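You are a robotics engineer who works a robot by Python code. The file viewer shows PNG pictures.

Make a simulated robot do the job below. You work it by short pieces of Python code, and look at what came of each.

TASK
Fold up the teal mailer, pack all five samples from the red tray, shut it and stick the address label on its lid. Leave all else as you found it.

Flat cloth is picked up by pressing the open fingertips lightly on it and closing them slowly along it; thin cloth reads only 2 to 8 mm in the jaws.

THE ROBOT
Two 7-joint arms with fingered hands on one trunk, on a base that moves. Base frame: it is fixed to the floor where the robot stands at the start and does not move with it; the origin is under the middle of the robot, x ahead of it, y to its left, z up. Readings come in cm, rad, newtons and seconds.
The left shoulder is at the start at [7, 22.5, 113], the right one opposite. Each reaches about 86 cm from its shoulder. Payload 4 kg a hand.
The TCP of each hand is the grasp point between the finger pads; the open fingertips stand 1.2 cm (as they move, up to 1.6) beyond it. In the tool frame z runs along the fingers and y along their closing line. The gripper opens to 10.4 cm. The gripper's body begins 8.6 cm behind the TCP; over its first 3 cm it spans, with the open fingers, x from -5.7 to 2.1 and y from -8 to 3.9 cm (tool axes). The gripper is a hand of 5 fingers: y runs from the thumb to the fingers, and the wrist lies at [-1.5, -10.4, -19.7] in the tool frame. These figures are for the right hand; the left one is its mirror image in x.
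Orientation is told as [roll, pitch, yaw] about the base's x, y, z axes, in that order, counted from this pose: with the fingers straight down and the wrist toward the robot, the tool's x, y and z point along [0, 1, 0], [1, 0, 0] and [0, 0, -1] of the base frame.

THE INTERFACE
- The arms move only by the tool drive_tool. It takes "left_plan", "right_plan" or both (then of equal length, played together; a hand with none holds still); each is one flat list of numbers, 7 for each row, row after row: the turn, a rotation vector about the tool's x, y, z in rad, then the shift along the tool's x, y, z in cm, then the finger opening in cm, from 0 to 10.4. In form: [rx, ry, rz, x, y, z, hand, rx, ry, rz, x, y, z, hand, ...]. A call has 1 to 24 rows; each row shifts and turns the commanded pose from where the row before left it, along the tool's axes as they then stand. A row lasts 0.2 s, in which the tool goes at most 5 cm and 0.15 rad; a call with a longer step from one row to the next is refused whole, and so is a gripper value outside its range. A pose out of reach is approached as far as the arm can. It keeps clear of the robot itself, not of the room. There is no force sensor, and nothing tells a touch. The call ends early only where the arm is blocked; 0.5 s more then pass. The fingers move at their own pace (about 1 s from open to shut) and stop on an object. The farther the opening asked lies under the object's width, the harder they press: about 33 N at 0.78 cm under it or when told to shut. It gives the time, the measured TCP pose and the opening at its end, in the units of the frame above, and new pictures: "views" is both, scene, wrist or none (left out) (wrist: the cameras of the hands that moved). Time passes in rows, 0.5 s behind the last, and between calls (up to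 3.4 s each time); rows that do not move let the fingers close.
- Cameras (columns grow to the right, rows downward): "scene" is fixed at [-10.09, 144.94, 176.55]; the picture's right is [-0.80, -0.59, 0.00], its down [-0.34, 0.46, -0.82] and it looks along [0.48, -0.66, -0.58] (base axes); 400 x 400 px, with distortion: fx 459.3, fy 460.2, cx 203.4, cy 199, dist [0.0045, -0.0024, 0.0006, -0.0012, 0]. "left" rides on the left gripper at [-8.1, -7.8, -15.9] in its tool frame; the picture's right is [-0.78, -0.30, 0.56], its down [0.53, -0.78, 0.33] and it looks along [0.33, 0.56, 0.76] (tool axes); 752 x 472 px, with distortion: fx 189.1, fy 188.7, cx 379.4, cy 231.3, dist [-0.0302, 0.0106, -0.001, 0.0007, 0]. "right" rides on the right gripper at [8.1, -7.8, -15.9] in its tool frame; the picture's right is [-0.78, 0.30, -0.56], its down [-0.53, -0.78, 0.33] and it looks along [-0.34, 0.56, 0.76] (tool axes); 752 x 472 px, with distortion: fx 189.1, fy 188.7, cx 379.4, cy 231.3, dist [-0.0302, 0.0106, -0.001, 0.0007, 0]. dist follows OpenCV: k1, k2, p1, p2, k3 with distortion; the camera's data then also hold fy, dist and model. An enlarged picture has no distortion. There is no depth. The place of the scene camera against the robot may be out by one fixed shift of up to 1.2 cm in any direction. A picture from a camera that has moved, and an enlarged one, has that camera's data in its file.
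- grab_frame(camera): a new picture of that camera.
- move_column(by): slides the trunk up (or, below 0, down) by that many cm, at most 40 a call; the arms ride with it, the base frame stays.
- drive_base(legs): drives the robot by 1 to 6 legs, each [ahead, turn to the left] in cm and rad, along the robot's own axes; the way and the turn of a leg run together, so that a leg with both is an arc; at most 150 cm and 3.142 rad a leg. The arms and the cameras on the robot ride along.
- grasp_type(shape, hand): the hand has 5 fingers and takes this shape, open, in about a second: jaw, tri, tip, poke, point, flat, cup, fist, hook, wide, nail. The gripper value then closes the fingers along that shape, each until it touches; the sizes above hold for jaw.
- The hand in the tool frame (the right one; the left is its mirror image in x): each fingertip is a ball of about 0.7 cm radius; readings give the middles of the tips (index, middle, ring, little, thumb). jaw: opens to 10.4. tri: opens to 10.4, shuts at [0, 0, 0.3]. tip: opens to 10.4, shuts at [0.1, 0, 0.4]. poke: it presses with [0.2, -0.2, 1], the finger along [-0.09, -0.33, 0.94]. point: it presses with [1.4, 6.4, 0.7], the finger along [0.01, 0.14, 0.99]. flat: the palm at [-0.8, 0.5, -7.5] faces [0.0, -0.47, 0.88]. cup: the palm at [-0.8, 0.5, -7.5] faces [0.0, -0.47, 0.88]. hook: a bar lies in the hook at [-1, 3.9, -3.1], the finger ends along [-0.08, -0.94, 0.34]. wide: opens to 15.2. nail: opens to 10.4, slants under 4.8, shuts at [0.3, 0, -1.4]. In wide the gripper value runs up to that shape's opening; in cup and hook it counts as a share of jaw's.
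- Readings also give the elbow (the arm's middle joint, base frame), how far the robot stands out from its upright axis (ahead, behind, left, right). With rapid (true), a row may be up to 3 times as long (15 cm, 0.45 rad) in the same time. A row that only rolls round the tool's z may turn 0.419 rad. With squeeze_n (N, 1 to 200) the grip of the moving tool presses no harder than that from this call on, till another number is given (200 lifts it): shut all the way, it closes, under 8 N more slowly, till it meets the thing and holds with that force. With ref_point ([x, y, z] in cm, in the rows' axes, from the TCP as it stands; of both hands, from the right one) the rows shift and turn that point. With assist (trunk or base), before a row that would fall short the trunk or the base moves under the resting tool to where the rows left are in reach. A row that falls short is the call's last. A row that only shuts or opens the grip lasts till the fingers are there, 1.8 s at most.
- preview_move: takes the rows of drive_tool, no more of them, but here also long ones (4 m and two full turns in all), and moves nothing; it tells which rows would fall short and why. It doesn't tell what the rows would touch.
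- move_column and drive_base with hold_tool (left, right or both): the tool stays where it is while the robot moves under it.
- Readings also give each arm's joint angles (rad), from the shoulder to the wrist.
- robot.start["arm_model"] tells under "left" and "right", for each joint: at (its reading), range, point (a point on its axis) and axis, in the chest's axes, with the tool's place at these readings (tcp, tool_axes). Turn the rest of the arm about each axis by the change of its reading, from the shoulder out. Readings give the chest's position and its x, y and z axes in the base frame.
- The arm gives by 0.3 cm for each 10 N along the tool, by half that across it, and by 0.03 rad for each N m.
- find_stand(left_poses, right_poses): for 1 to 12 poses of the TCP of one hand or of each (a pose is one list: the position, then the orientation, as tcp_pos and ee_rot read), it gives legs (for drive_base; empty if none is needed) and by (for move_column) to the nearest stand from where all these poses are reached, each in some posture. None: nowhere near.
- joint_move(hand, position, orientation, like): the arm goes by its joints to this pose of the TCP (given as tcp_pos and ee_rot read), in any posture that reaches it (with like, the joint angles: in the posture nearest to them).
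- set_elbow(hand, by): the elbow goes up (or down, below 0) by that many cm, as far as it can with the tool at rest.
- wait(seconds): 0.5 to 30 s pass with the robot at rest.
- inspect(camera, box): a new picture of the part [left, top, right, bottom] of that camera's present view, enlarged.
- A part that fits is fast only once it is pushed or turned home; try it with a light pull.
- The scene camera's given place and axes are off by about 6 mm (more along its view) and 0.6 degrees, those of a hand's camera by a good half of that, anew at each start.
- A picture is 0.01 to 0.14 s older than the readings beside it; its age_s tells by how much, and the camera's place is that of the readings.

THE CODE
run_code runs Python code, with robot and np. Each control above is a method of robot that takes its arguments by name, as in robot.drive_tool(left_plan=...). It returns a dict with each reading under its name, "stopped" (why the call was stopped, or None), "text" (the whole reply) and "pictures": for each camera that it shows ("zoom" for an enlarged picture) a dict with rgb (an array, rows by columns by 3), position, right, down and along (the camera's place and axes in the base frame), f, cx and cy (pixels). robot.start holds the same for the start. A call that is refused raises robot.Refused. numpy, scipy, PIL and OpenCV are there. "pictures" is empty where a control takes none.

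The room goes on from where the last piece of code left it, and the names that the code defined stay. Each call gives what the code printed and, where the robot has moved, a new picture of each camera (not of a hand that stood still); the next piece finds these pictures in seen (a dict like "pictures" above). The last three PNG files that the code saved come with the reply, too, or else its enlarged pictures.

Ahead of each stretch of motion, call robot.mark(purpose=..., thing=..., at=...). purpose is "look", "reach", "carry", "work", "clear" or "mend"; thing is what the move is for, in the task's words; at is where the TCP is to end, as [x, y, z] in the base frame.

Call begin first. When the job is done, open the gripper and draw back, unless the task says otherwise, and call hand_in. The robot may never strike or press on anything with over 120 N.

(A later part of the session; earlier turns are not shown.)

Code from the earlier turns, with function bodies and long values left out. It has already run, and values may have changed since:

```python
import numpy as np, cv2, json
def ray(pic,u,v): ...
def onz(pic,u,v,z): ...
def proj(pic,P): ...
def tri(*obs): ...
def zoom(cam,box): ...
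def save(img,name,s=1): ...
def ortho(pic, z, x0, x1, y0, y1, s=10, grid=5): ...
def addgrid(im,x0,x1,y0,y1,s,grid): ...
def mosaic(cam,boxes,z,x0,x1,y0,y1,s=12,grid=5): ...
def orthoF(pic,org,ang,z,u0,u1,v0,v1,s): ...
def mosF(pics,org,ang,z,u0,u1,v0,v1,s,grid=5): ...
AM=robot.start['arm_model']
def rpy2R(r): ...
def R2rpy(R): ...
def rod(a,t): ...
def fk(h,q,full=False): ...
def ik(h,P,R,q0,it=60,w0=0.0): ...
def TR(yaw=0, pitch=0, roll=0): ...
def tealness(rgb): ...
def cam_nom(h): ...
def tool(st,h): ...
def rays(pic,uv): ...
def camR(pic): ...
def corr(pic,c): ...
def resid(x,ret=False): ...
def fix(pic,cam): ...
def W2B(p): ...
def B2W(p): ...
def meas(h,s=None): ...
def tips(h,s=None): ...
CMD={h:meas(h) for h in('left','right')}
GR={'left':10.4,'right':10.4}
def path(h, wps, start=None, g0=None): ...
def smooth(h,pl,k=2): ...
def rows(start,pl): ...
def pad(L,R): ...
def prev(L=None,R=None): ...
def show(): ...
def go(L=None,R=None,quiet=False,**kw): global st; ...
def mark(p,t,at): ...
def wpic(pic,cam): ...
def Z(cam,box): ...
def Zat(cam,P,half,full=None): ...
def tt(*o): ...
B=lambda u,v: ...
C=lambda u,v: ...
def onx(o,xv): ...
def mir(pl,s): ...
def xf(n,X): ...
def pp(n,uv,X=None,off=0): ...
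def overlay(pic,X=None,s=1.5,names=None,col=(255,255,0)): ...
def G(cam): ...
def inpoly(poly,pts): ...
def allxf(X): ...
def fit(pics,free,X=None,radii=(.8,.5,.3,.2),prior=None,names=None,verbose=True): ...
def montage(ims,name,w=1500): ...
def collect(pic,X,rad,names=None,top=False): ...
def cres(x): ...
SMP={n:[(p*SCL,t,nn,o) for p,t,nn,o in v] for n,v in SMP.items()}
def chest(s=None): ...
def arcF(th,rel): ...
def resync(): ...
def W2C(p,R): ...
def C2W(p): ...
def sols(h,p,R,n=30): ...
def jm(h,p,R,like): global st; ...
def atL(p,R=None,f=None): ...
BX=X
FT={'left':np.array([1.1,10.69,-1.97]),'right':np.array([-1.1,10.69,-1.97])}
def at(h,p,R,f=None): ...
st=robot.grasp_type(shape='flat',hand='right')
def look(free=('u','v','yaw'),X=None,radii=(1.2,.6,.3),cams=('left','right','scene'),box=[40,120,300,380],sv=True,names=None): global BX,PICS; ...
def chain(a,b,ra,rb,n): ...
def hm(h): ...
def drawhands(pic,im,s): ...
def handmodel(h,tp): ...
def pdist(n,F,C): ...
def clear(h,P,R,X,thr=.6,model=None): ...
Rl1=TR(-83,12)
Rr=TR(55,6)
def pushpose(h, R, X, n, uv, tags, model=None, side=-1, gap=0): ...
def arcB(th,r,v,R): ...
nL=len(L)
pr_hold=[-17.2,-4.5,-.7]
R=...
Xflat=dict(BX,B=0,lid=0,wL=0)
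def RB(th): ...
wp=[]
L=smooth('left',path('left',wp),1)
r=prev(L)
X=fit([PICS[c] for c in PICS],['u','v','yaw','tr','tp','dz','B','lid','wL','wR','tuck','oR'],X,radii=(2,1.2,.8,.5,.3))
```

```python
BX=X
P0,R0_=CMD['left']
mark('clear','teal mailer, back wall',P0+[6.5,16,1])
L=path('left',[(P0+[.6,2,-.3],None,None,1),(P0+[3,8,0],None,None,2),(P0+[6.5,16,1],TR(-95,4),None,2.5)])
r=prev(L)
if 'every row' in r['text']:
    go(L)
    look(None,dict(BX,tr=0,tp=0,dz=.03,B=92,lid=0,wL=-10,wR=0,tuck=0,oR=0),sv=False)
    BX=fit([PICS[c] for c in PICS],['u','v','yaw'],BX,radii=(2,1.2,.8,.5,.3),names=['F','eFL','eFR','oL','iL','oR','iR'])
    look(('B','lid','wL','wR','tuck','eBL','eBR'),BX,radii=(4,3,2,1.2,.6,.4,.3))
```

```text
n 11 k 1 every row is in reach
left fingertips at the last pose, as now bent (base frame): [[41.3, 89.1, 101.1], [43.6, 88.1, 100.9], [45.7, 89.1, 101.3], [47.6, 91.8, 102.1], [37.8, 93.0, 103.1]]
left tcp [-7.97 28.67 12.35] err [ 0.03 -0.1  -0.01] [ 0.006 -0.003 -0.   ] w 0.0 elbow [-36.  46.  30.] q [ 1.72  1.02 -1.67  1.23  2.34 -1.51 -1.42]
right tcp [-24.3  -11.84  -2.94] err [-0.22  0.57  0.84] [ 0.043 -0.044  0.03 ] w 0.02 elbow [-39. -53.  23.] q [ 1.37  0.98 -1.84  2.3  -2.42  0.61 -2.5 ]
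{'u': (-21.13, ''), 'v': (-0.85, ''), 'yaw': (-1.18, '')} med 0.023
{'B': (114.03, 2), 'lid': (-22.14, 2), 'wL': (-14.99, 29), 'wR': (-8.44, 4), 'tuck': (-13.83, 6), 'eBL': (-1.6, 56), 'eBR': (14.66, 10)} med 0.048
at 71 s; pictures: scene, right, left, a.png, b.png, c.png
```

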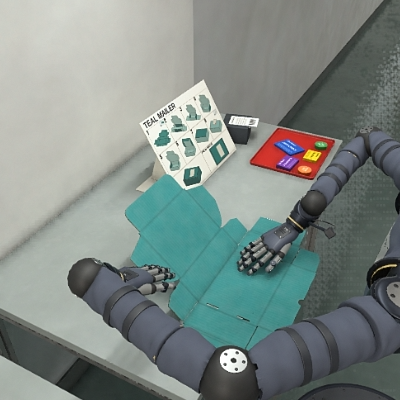

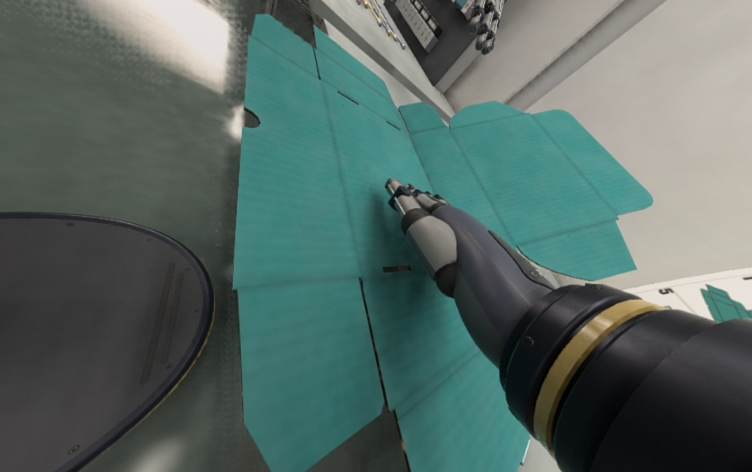

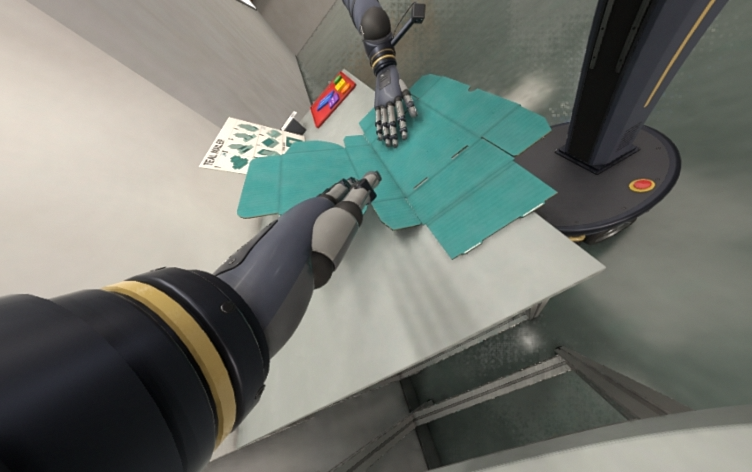

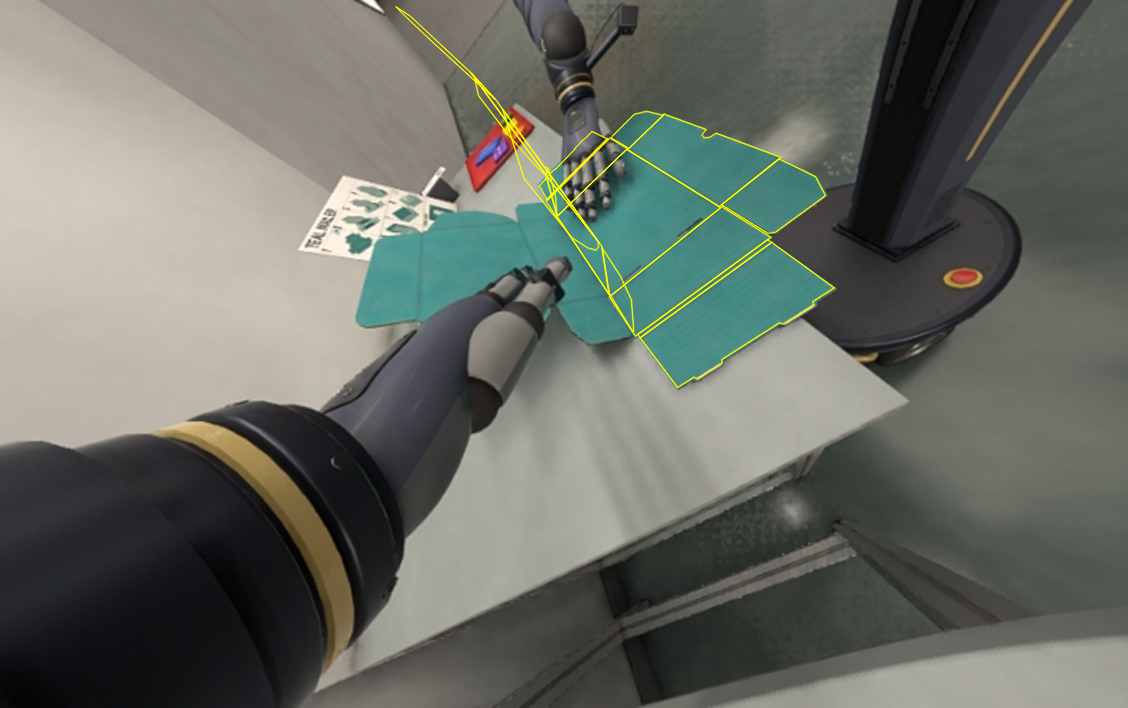

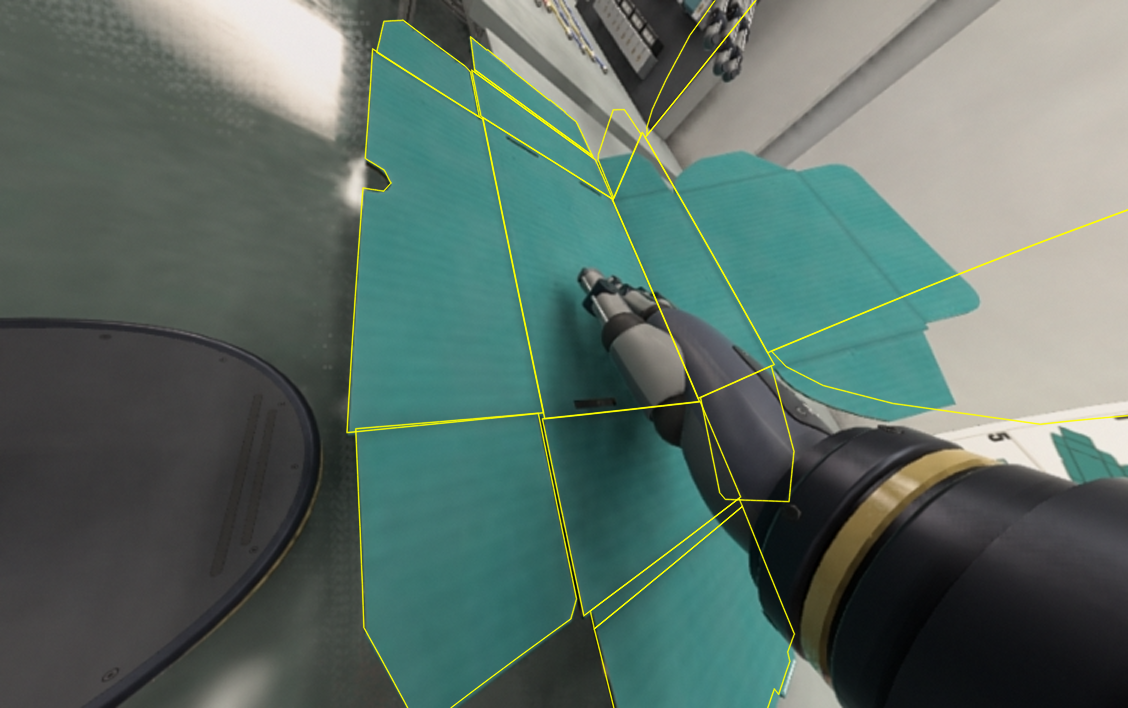

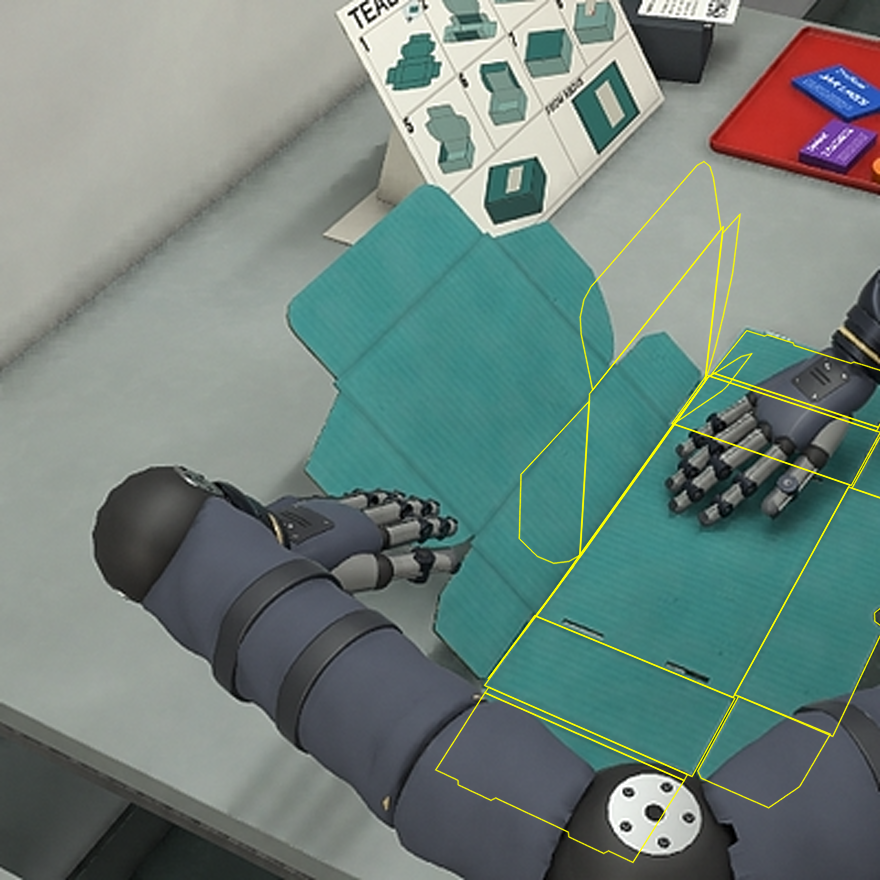

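```python
def scan(key,vals,X,names,pics=None):
    # coarse search on the teal silhouette
    best=[]
    for v in vals:
        Y=dict(X);Y[key]=v;F=allxf(Y);sc_=0;n=0
        for p in (pics or PICS.values()):
            im=p['rgb'].astype(float);tl=(im[...,1]-im[...,0])/(im[...,1]+8)>.25;h,w=tl.shape
            for nm in names:
                l=np.array([np.r_[s[0]-s[2]*.5,0] for s in SMP[nm]]);uv=proj(p,l@F[nm][0].T+F[nm][1]).round().astype(int)
                ok=(uv[:,0]>=0)&(uv[:,0]<w)&(uv[:,1]>=0)&(uv[:,1]<h);sc_+=tl[uv[ok,1],uv[ok,0]].sum();n+=ok.sum()
        best.append(sc_/max(n,1))
    return vals[int(np.argmax(best))]
X=dict(BX,lid=0,wL=0,wR=0,tuck=0,eBL=0,eBR=0)
X['B']=scan('B',np.arange(15,60,2.),X,['lid','tuck','wL','wR']);print(X['B'])
look(('B','lid','wL','wR','tuck','eBL','eBR'),X,radii=(2,1.2,.6,.4,.3))
```

```text
39.0
{'B': (39.57, 5), 'lid': (1.68, 12), 'wL': (-9.31, 50), 'wR': (1.33, 99), 'tuck': (0.02, 119), 'eBL': (0.19, 84), 'eBR': (-0.93, 61)} med 0.006
at 71 s; pictures: a.png, b.png, c.png
```

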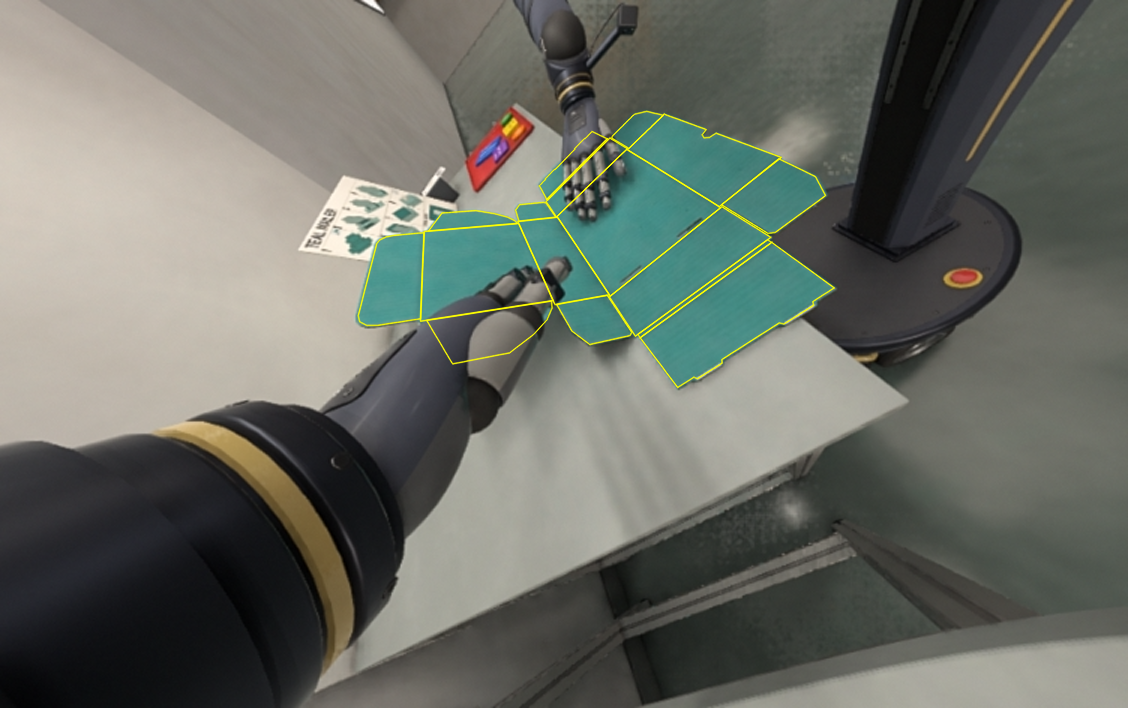

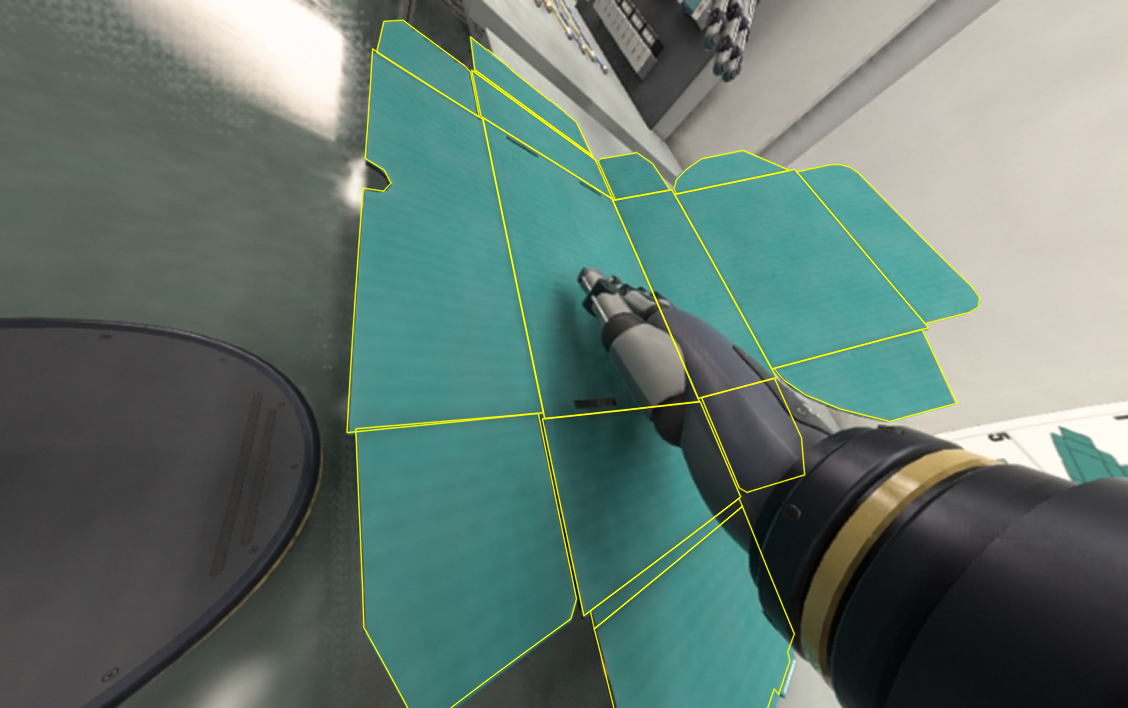

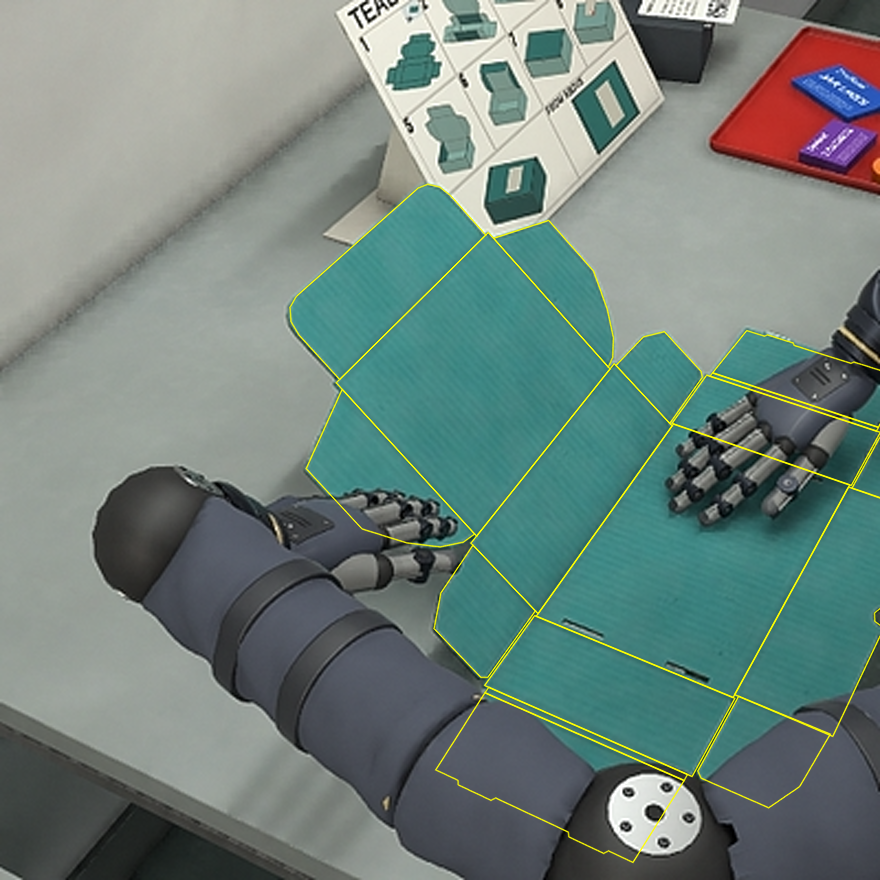

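```python
def colmove(by,**kw):
    global st
    st=robot.move_column(by=by,**kw);resync();print('col',st['stopped'],B2W(st['chest position']))
mark('reach','teal mailer, front wall',[-19,-3,1])
colmove(10)
st=robot.grasp_type(shape='jaw',hand='right');GR['right']=10.4
print(CMD['left'][0],CMD['right'][0],st['right_fingertips'])
look(('u','v','yaw','B','lid'),BX,radii=(1.2,.6,.3),sv=False)
def bp(u,v,z=0,X=None):
    p=pp('base',[u,v],X);return np.array([p[0],p[1],z])
Rh=TR(90+BX['yaw'],0)
R=path('right',[(bp(2,-3,4),Rh,9,2.5),(bp(2,-3,1.9),Rh,None,1.2),(bp(2,-3,1.0),Rh,None,.5)])
Ra=TR(-50,24)
L=path('left',[(at('left',[-30,24,11],TR(-70,12)),TR(-70,12),None,4),(at('left',[-40.5,9,2],Ra),Ra,None,4),(at('left',[-40,6,-2.5],Ra),Ra,None,2.5),(at('left',[-35.5,-2.5,-2.5],Ra),Ra,None,2.5)])
L=smooth('left',L,1)
r=prev(L,R)
for p in L[::2]+L[-1:]: print((p[0]+p[1]@FT['left']).round(1),clear('left',p[0],p[1],BX,1.5))
```

```text
col None [-63.395  -2.852  37.1  ]
[-7.907 28.619 22.432] [-24.106 -12.368   6.163] [[0.66, 5.92, 0.28], [-0.97, 6.07, 0.34], [-2.84, 6.41, -0.04], [-4.43, 5.91, -2.24], [0.83, -5.33, 0.39]]
{'u': (-20.81, ''), 'v': (-1.49, ''), 'yaw': (-1.31, ''), 'B': (39.95, 5), 'lid': (1.02, 7)} med 0.021
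n 22 k 1 right hand would fall short: row 5 (row 5: joint 3, 5 at its end (1 is at the shoulder); short by 0.9 cm and 0.07 rad; another posture of the arm reaches the last pose; with assist the robot looks for a place from which the rows are in reach)
left fingertips at the last pose, as now bent (base frame): [[17.2, 62.2, 83.6], [19.6, 63.2, 83.5], [20.3, 65.4, 83.6], [19.7, 68.8, 83.4], [11.8, 62.9, 84.0]]
right fingertips at the last pose, as now bent (base frame): [[35.0, 69.6, 86.6], [36.5, 70.1, 86.5], [38.3, 70.6, 87.0], [39.9, 70.3, 89.0], [36.3, 58.4, 86.6]]
[-10.5  18.7  23.3] 
[-16.   20.   19.8] 
[-21.6  21.5  16.3] 
[-27.2  23.1  12.8] 
[-31.4  21.8   9.7] 
[-34.4  17.4   7.2] 
[-37.4  13.2   4.6] 
[-40.1   9.3   2. ] 
[-40.2   7.   -1. ] 
[-38.9   3.9  -2.5] 
[-36.6  -0.4  -2.5] 
[-35.5  -2.5  -2.5] F:f2v1.4
at 74 s; pictures: scene, right, left, 254_zoom.png
```

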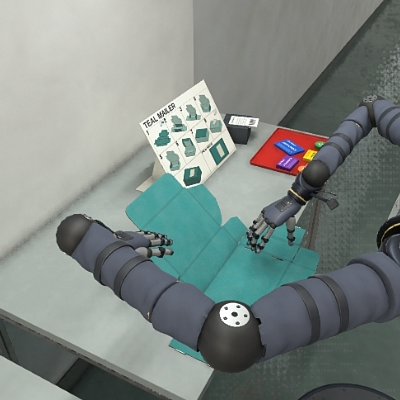

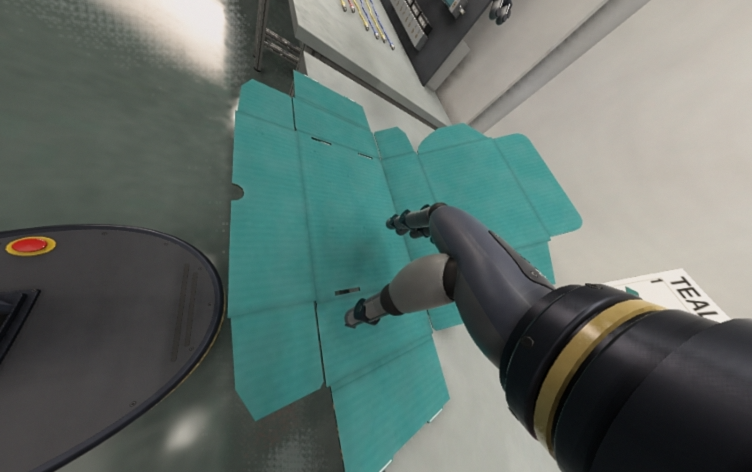

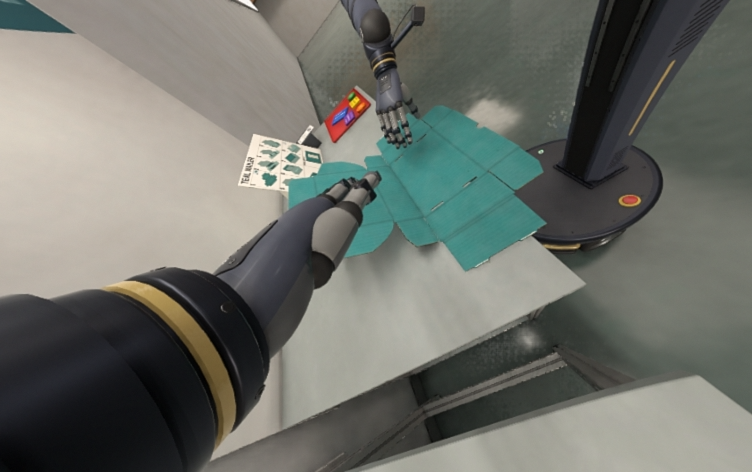

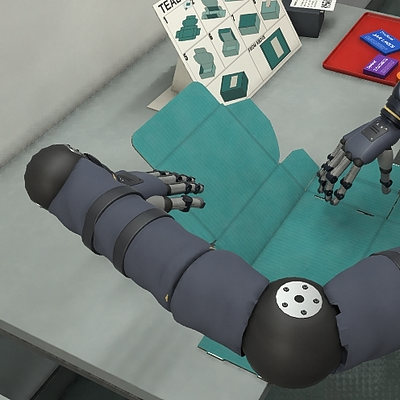

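```python
def swivel(h,p,R,q0=None,n=9):
    P,Rc=W2C(p,R);q0=np.array(st[h+'_joint angles'] if q0 is None else q0);rg=np.array(AM[h]['range'])
    q,e=ik(h,P,Rc,q0,120);out=[(q,e)]
    for sg in(1,-1):
        qq=q.copy();nprev=None
        for i in range(n):
            pp_,r_,pts,axs=fk(h,qq,True);J=np.r_[np.cross(axs,pp_-pts).T/30,axs.T];nv=np.linalg.svd(J)[2][-1]
            nv=nv*(np.sign(nv@nprev) if nprev is not None else sg);nprev=nv
            qq,e=ik(h,P,Rc,qq+.3*nv);out.append((qq.copy(),e))
    good=[(np.minimum(q-rg[:,0],rg[:,1]-q).min(),q) for q,e in out if e<.05]
    if not good: return None,min(e for q,e in out),None
    m,q=max(good,key=lambda t:t[0]);return round(m,2),q.round(2),C2W(fk(h,q,True)[2][3]).round(0)
show()
for yw,pt,rl in((89,0,0),(80,0,0),(70,0,0),(89,-10,0),(89,0,10),(89,0,-10),(60,0,0)):
    print(yw,pt,rl,swivel('right',bp(2,-3,1),TR(yw,pt,rl)))
```

```text
left tcp [-7.67 28.49 22.36] err [ 0.24 -0.13 -0.07] [0. 0. 0.] w 0.0 elbow [-36.  45.  39.] q [ 1.7   1.02 -1.64  1.22  2.32 -1.52 -1.42]
right tcp [-24.16 -12.38   6.12] err [-0.06 -0.01 -0.04] [-0.002 -0.001 -0.001] w 10.01 elbow [-38. -52.  33.] q [ 1.39  0.95 -1.85  2.29 -2.38  0.66 -2.49]
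89 0 0 (None, np.float64(3.6974142413397217), None)
80 0 0 (None, np.float64(0.8149153442134122), None)
70 0 0 (np.float64(0.26), array([ 1.72,  0.39, -2.31,  1.87, -2.06,  0.27, -2.58]), array([-27., -38.,  40.]))
89 -10 0 (None, np.float64(4.718644344053954), None)
89 0 10 (None, np.float64(6.125063664461864), None)
89 0 -10 (np.float64(0.11), array([ 1.83,  0.29, -2.46,  1.87, -2.16,  0.08, -2.74]), array([-26., -35.,  44.]))
60 0 0 (np.float64(0.5), array([ 1.53,  0.51, -2.06,  1.93, -2.26,  0.55, -2.43]), array([-28., -41.,  35.]))
at 74 s; pictures: none, as the robot has not moved
```

```python
qalt=np.array(st['right_joint angles']);qalt[4]+=np.pi;qalt[5]*=-1;qalt[6]+=np.pi
for p,o in((bp(2,-3,1),(89,0,0)),(bp(2,-3,1),(70,0,0)),([-20,-16,20],(85,0,0)),(bp(0,-12,5),(90,-20,0)),(bp(0,-30,0),(90,15,0)),([-18,-82,1],(-30,0,0)),([-7,-76,1],(-20,0,0)),([6,-73,8],(-20,60,0)),([-5,-5,1],(0,0,0))):
    print(np.round(p),o,swivel('right',p,TR(*o),qalt))
```

```text
[-19.  -5.   1.] (89, 0, 0) (np.float64(0.77), array([ 0.84,  0.49, -1.13,  1.74,  1.29, -1.15, -0.58]), array([-35., -41.,  18.]))
[-19.  -5.   1.] (70, 0, 0) (np.float64(0.64), array([ 0.58,  0.41, -0.86,  1.87,  0.91, -1.29, -0.29]), array([-40., -38.,  12.]))
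[-20 -16  20] (85, 0, 0) (np.float64(0.52), array([ 1.05,  0.79, -0.83,  2.  ,  1.66, -1.45, -0.44]), array([-36., -49.,  26.]))
[-21. -13.   5.] (90, -20, 0) (np.float64(0.6), array([ 1.09,  0.63, -1.31,  1.92,  1.31, -1.39, -0.4 ]), array([-33., -44.,  25.]))
[-21. -31.   0.] (90, 15, 0) (np.float64(0.78), array([ 0.45,  1.06, -0.7 ,  1.59,  2.03, -1.23, -1.51]), array([-50., -54.,  22.]))
[-18 -82   1] (-30, 0, 0) (np.float64(0.56), array([ 1.13,  1.25, -1.66,  0.59,  2.19, -0.57, -0.42]), array([-47., -57.,  32.]))
[ -7 -76   1] (-20, 0, 0) (None, np.float64(0.781396024680562), None)
[  6 -73   8] (-20, 60, 0) (None, np.float64(7.202811884836992), None)
[-5 -5  1] (0, 0, 0) (np.float64(0.7), array([ 1.21,  0.3 , -1.59,  1.53,  0.59, -1.25,  1.37]), array([-28., -35.,  26.]))
at 74 s; pictures: none, as the robot has not moved
```

```python
mark('reach','teal mailer, base',[-23,-24,21])
go(None,path('right',[([-24,-24,21],TR(55,0),9,4)]),quiet=True)
m,q,el=swivel('right',[-23,-22,21],TR(70,0),qalt);P_,Rc_=W2C([-23,-22,21],TR(70,0))
q,e=ik('right',P_,Rc_,[1.3,.95,-1.3,2.2,1.3,-1.0,-.2]);print(q,e)
jm('right',[-23,-22,21],TR(70,0),q)
```

```text
[ 1.368  1.175 -1.203  2.182  1.784 -1.14  -0.287] 8.336330072071791e-06
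jm None 80.8
left tcp [-7.67 28.55 22.31] err [ 0.24 -0.07 -0.12] [0. 0. 0.] w 0.0 elbow [-36.  45.  40.] q [ 1.7   1.02 -1.64  1.22  2.32 -1.51 -1.42]
right tcp [-22.86 -21.89  20.94] err [ 0.14  0.11 -0.06] [ 0.002 -0.002 -0.001] w 9.02 elbow [-44. -56.  34.] q [ 1.33  1.17 -1.17  2.18  1.77 -1.14 -0.29]
at 81 s; pictures: scene, right
```

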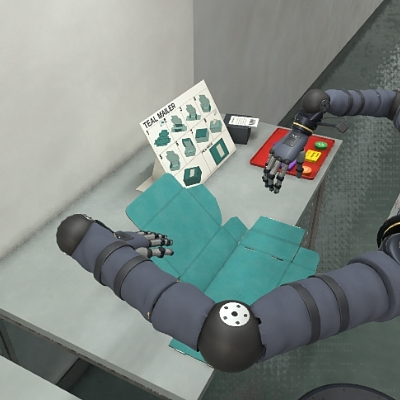

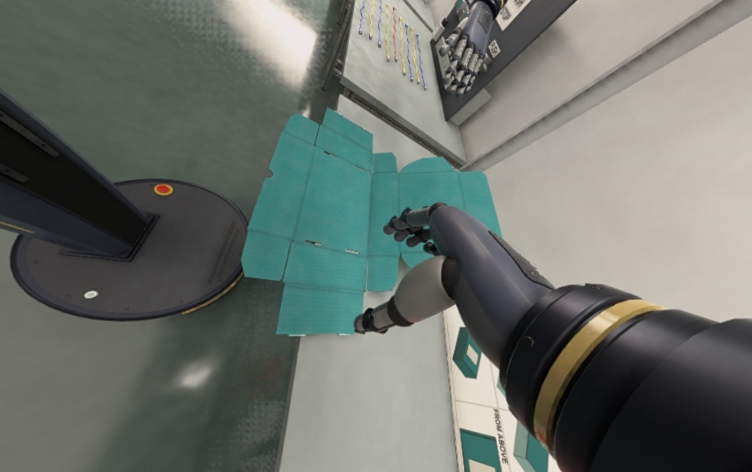

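```python
look(('u','v','yaw','B','lid'),BX,radii=(.8,.5,.3),sv=False)
Rh=TR(90+BX['yaw'],0)
R=path('right',[(bp(2,-3,5),Rh,9,3.5),(bp(2,-3,1.9),Rh,None,1.2),(bp(2,-3,1.0),Rh,None,.5)])
Ra=TR(-50,24)
L=path('left',[(at('left',[-30,24,11],TR(-70,12)),TR(-70,12),None,4.5),(at('left',[-40.5,8,2],Ra),Ra,None,4.5),(at('left',[-40,4,-2.5],Ra),Ra,None,3),(at('left',[-35.8,-4.5,-2.2],Ra),Ra,None,3)])
L=smooth('left',L,1)
def lead(h,R,X,n,uv,side=-1,model=None,tags=None,gap=0.):
    # TCP so that the hand's leading ball touches panel n at local point uv, from side (-1: outer face)
    c,r,tag=model or hm(h);Rn,t=xf(n,X);nn=Rn[:,2]*side;C=c@R.T;d=C@nn-r
    if tags is not None: d=np.where(np.isin(tag,tags),d,1e9)
    w=np.exp(-(d-d.min())/.25);w/=w.sum();cen=w@C
    P=pp(n,uv,X)-cen;P=P+nn*((pp(n,uv,X)-P)@nn-d.min()+.08+gap)
    return P
FA=[]
for th in(0,15,30,45,60,75,90,105,120,135,150,162,172):
    R_=TR(-50,np.interp(th,[0,60,120,172],[24,14,4,-2]));X=dict(BX,F=th)
    uv=[-8.1-np.interp(th,[0,60,172],[5.6,5.6,5.8]),np.interp(th,[0,90,172],[-1,1.5,2.5])]
    P=lead('left',R_,X,'F',uv,tags=['f1','f2','f3']) if th>30 else at('left',pp('F',[-14.8,-2.5+th/20],X,-.8-th/60*1.3),R_)
    FA.append((P,R_,th));print(th,(P+R_@FT['left']).round(1),clear('left',P,R_,X),'|',clear('right',bp(2,-3,1.5),Rh,X,1.))
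r=prev(L,R)
```

```text
{'u': (-20.79, ''), 'v': (-1.54, ''), 'yaw': (-1.24, ''), 'B': (40.29, 6), 'lid': (0.74, 4)} med 0.008
0 [-35.6  -3.7  -0.6] F:f2v-0.4 | base:f0^-0.2 table:f0 0.0
15 [-35.7  -3.    0.9] F:f2v-0.0 | base:f0^-0.2 table:f0 0.0
30 [-35.4  -2.2   2.3] F:f2v0.1 | base:f0^-0.2 table:f0 0.0
45 [-34.3  -5.2   3.2] F:f3v0.0 | base:f0^-0.2 table:f0 0.0
60 [-33.5  -4.7   4.3] F:f3v0.0 | base:f0^-0.2 table:f0 0.0
75 [-32.3  -4.2   5. ] F:f3v0.0 | base:f0^-0.2 table:f0 0.0
90 [-30.9  -3.5   5.4] F:f2v0.0 | base:f0^-0.2 table:f0 0.0
105 [-29.4  -2.9   5.5] F:f2v0.0 | base:f0^-0.2 table:f0 0.0
120 [-27.9  -2.1   5.2] F:f2v0.0 | base:f0^-0.2 table:f0 0.0
135 [-26.5  -1.4   4.6] F:f2v0.0 | base:f0^-0.2 table:f0 0.0
150 [-25.1  -0.6   3.7] F:f2v-0.0 | base:f0^-0.2 table:f0 0.0
162 [-24.1   0.2   2.8] F:f1v0.0 | base:f0^-0.2 table:f0 0.0
172 [-23.5   0.7   1.9] F:f1v0.0 | base:f0^-0.2 table:f0 0.0
n 20 k 1 left hand would fall short: row 11, 12, 13, 14, 15, 16, 17, 18, 19, 20 (row 11: joint 3, 5 at its end (1 is at the shoulder); short by 1.1 cm and 0.017 rad; another posture of the arm reaches the last pose; with assist the robot looks for a place from which the rows are in reach)
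left fingertips at the last pose, as now bent (base frame): [[17.2, 60.1, 83.9], [19.6, 61.1, 83.8], [20.4, 63.4, 83.9], [19.7, 66.7, 83.7], [11.9, 60.9, 84.3]]
right fingertips at the last pose, as now bent (base frame): [[35.0, 68.9, 86.5], [36.7, 69.1, 86.5], [38.3, 69.5, 86.9], [39.8, 69.3, 88.4], [37.0, 58.6, 86.6]]
at 81 s; pictures: scene, 262_zoom.png
```

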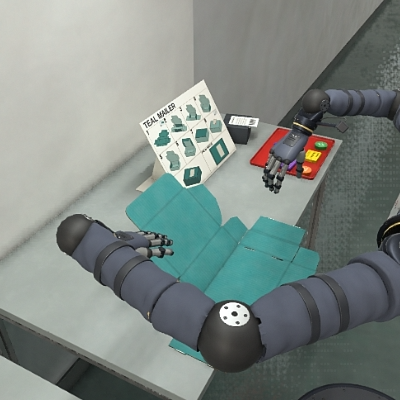

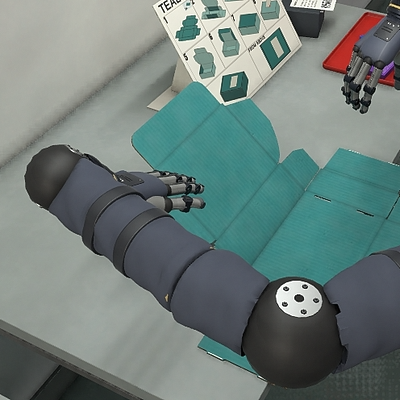

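```python
for o in((-50,24,0),(-50,10,0),(-40,10,0),(-30,15,0),(-65,10,0),(-50,0,0),(-40,0,0)):
    R_=TR(*o);print(o,swivel('left',at('left',[-35.8,-4.5,-2.2],R_),R_),swivel('left',at('left',[-31,-3.5,5.4],R_),R_))
for yw,pt in((-50,10),(-40,10),(-40,4),(-60,8)):
    Ra=TR(yw,pt)
    L=path('left',[(at('left',[-30,22,9],TR(-70,6)),TR(-70,6),None,4.5),(at('left',[-41,5,2],Ra),Ra,None,4.5),(at('left',[-40,1,-2.5],Ra),Ra,None,3),(at('left',[-35.8,-4,-2.0],Ra),Ra,None,3)])
    L=smooth('left',L,1);print(yw,pt,robot.preview_move(left_plan=rows(CMD['left'],L))['text'].split('\n')[0])
```

```text
(-50, 24, 0) (np.float64(0.3), array([-0.83,  0.46, -0.41,  2.22,  0.65, -0.31, -0.76]), array([-76.,  34.,  16.])) (np.float64(0.07), array([-0.79,  0.28, -0.21,  2.45,  0.7 , -0.72, -0.78]), array([-76.,  29.,  14.]))
(-50, 10, 0) (np.float64(0.1), array([-0.87,  0.25, -0.33,  2.41,  0.34, -0.8 , -0.62]), array([-79.,  28.,  15.])) (None, np.float64(4.985708646503563), None)
(-40, 10, 0) (np.float64(0.11), array([-0.98,  0.12, -0.39,  2.4 ,  0.09, -0.67, -0.49]), array([-82.,  23.,  18.])) (None, np.float64(5.452619757743416), None)
(-30, 15, 0) (np.float64(0.22), array([-0.9 ,  0.33, -0.66,  2.3 , -0.68, -0.54,  0.45]), array([-79.,  30.,  16.])) (None, np.float64(3.361725992284212), None)
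(-65, 10, 0) (np.float64(0.14), array([-0.69,  0.36, -0.25,  2.38,  0.68, -1.  , -0.83]), array([-73.,  31.,  12.])) (None, np.float64(1.352399989332893), None)
(-50, 0, 0) (None, np.float64(1.4984251597424816), None) (None, np.float64(7.6743979697950175), None)
(-40, 0, 0) (None, np.float64(1.3207511348081726), None) (None, np.float64(8.262107991801468), None)
-50 10 left hand would fall short: row 12, 13, 14, 15 (row 12: joint 4 at its end (1 is at the shoulder); short by 3.2 cm and 0.052 rad; another posture of the arm reaches the last pose; with assist the robot looks for a place from which the rows are in reach)
-40 10 left hand would fall short: row 11, 12, 13, 14, 16, 20 (row 11: joint 4 at its end (1 is at the shoulder); short by 1.2 cm and 0.017 rad; another posture of the arm reaches the last pose; with assist the robot looks for a place from which the rows are in reach)
-40 4 left hand would fall short: row 11, 12, 13, 14, 15, 19, 20 (row 11: joint 4 at its end (1 is at the shoulder); short by 2.6 cm and 0.052 rad; another posture of the arm reaches the last pose; with assist the robot looks for a place from which the rows are in reach)
-60 8 left hand would fall short: row 12, 13, 14 (row 12: joint 4 at its end (1 is at the shoulder); short by 0.9 cm and 0.0 rad; another posture of the arm reaches the last pose; with assist the robot looks for a place from which the rows are in reach)
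at 81 s; pictures: scene
```

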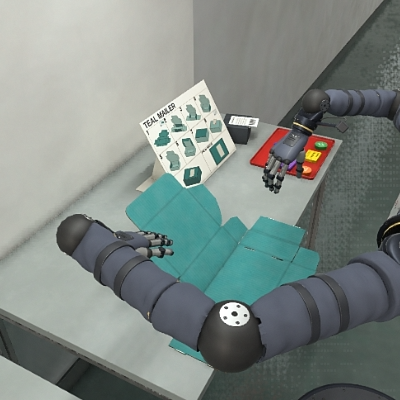

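```python
def basemove(legs,**kw):
    global st
    st=robot.drive_base(legs=legs,**kw);resync();print('base',st['stopped'],B2W(st['chest position']),st['robot x, y, heading'])
mark('reach','teal mailer, front wall',[-18.7,28.5,22.3])
basemove([[-11,0]])
R=path('right',[(bp(2,-3,5),Rh,9,3.5),(bp(2,-3,1.9),Rh,None,1.2),(bp(2,-3,1.0),Rh,None,.5)])
for yw,pt in((-50,18),(-50,10),(-40,10),(-60,8)):
    Ra=TR(yw,pt)
    L=path('left',[(at('left',[-33,14,9],TR(-65,8)),TR(-65,8),None,4.5),(at('left',[-41,3,2],Ra),Ra,None,4.5),(at('left',[-40,0,-2.5],Ra),Ra,None,3),(at('left',[-35.8,-4,-2.0],Ra),Ra,None,3)])
    L=smooth('left',L,1)
    FA=[]
    for th in(0,15,30,45,60,75,90,105,120,135,150,162,172):
        R_=TR(yw,np.interp(th,[0,60,120,172],[pt,pt,6,0]));X=dict(BX,F=th)
        uv=[-8.1-np.interp(th,[0,60,172],[5.6,5.6,5.8]),np.interp(th,[0,90,172],[-1,1.5,2.5])]
        FA.append((lead('left',R_,X,'F',uv,tags=['f1','f2','f3']) if th>30 else at('left',pp('F',[-14.8,-2.5+th/20],X,-.8-th/60*1.3),R_),R_,10.4))
    print(yw,pt,robot.preview_move(left_plan=rows(CMD['left'],(L[1::2]+FA)))['text'].split('\n')[0])
    print([clear('left',p[0],p[1],BX,.8) for p in L])
prev(None,R)
```

```text
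base None [-74.429  -2.554  37.25 ] [-18.74, 57.21, 0.12]
-50 18 every row is in reach
['', '', '', '', '', '', '', '', '', '', '', '', '', '', 'F:f3v0.5']
-50 10 every row is in reach
['', '', '', '', '', '', '', '', '', '', '', '', '', 'F:f3v-0.4']
-40 10 left hand would fall short: row 5 (row 5: joint 4 at its end (1 is at the shoulder); short by 2.6 cm and 0.07 rad; another posture of the arm reaches the last pose; with assist the robot looks for a place from which the rows are in reach)
['', '', '', '', '', '', '', '', '', '', '', '', '', '', 'F:f3v0.2']
-60 8 every row is in reach
['', '', '', '', '', '', '', '', '', '', '', '', 'F:f3v0.2', 'F:f3^-0.9']
n 13 k 1 every row is in reach
right fingertips at the last pose, as now bent (base frame): [[35.1, 68.9, 86.6], [36.7, 69.1, 86.6], [38.3, 69.5, 87.0], [39.8, 69.3, 88.5], [37.1, 58.6, 86.7]]
at 83 s; pictures: scene, right, left
```

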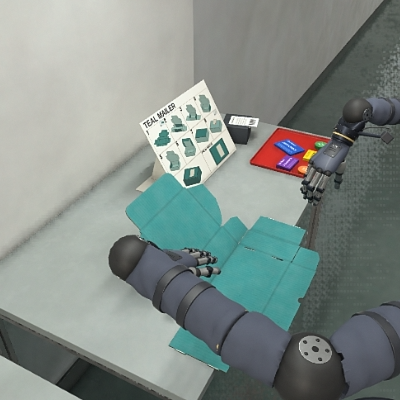

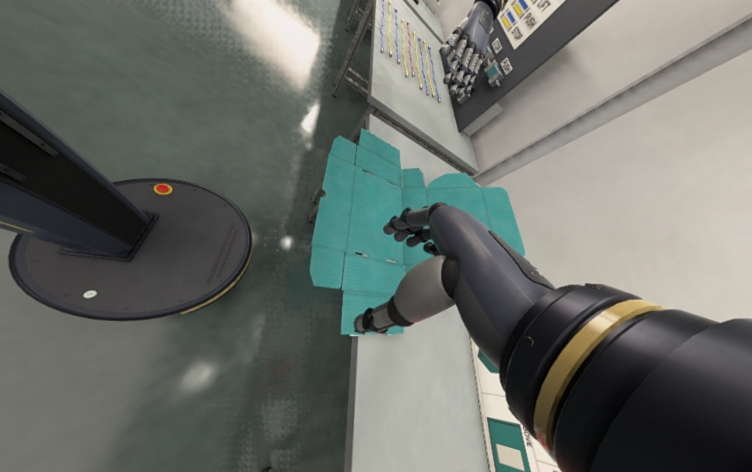

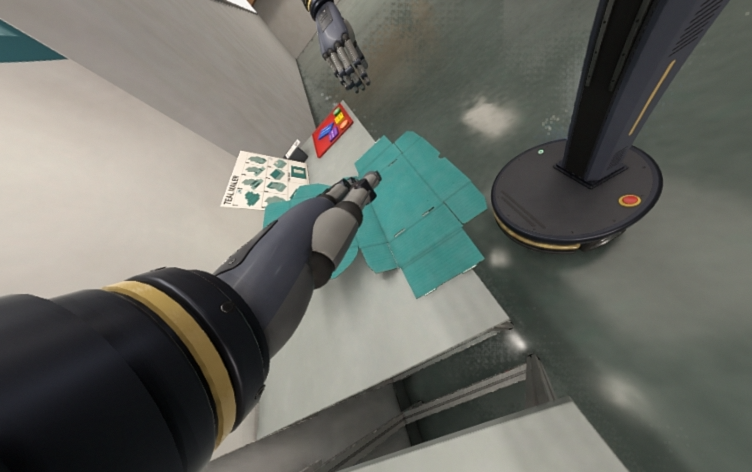

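```python
yw,pt=-50,18;Ra=TR(yw,pt)
L=path('left',[(at('left',[-33,14,9],TR(-65,8)),TR(-65,8),None,4.5),(at('left',[-41,3,2],Ra),Ra,None,4.5),(at('left',[-40,0,-2.5],Ra),Ra,None,3),(at('left',[-35.8,-4,-2.0],Ra),Ra,None,3)])
L=smooth('left',L,1)
def FApose(th,X0=None):
    R_=TR(yw,np.interp(th,[0,60,120,172],[pt,pt,6,0]));X=dict(X0 or BX,F=th)
    uv=[-8.1-np.interp(th,[0,60,172],[5.6,5.6,5.8]),np.interp(th,[0,90,172],[-1,1.5,2.5])]
    return (lead('left',R_,X,'F',uv,tags=['f1','f2','f3']) if th>30 else at('left',pp('F',[-14.8,-2.5+th/20],X,-1.1-th/60*1.),R_),R_,10.4)
mark('reach','teal mailer, front wall',L[-1][0])
if go(L,R,quiet=True):
    mark('work','teal mailer, front wall',FApose(90)[0])
    L=smooth('left',path('left',[FApose(th) for th in(0,15,30,45,60,75,90)]),1)
    go(L)
    look(('u','v','yaw','F','eFL','eFR'),dict(BX,F=88),radii=(2,1.2,.6,.3))
```

```text
left tcp [-38.68   3.51   1.3 ] err [-0.53 -0.03 -0.09] [ 0.005  0.004 -0.014] w 0.0 elbow [-49.  45.  26.] q [ 0.98  0.99 -1.73  2.37  0.17 -0.76  1.  ]
right tcp [-18.57  -4.49   2.07] err [0.29 0.09 1.07] [ 0.008 -0.013 -0.009] w 8.97 elbow [-40. -37.  25.] q [ 1.15  0.36 -1.35  1.25  1.66 -1.03 -0.88]
{'u': (-20.3, ''), 'v': (-1.2, ''), 'yaw': (-2.69, ''), 'F': (93.04, 65), 'eFL': (-0.85, 27), 'eFR': (-1.32, 26)} med 0.056
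at 89 s; pictures: scene, right, left, a.png, b.png, c.png
```

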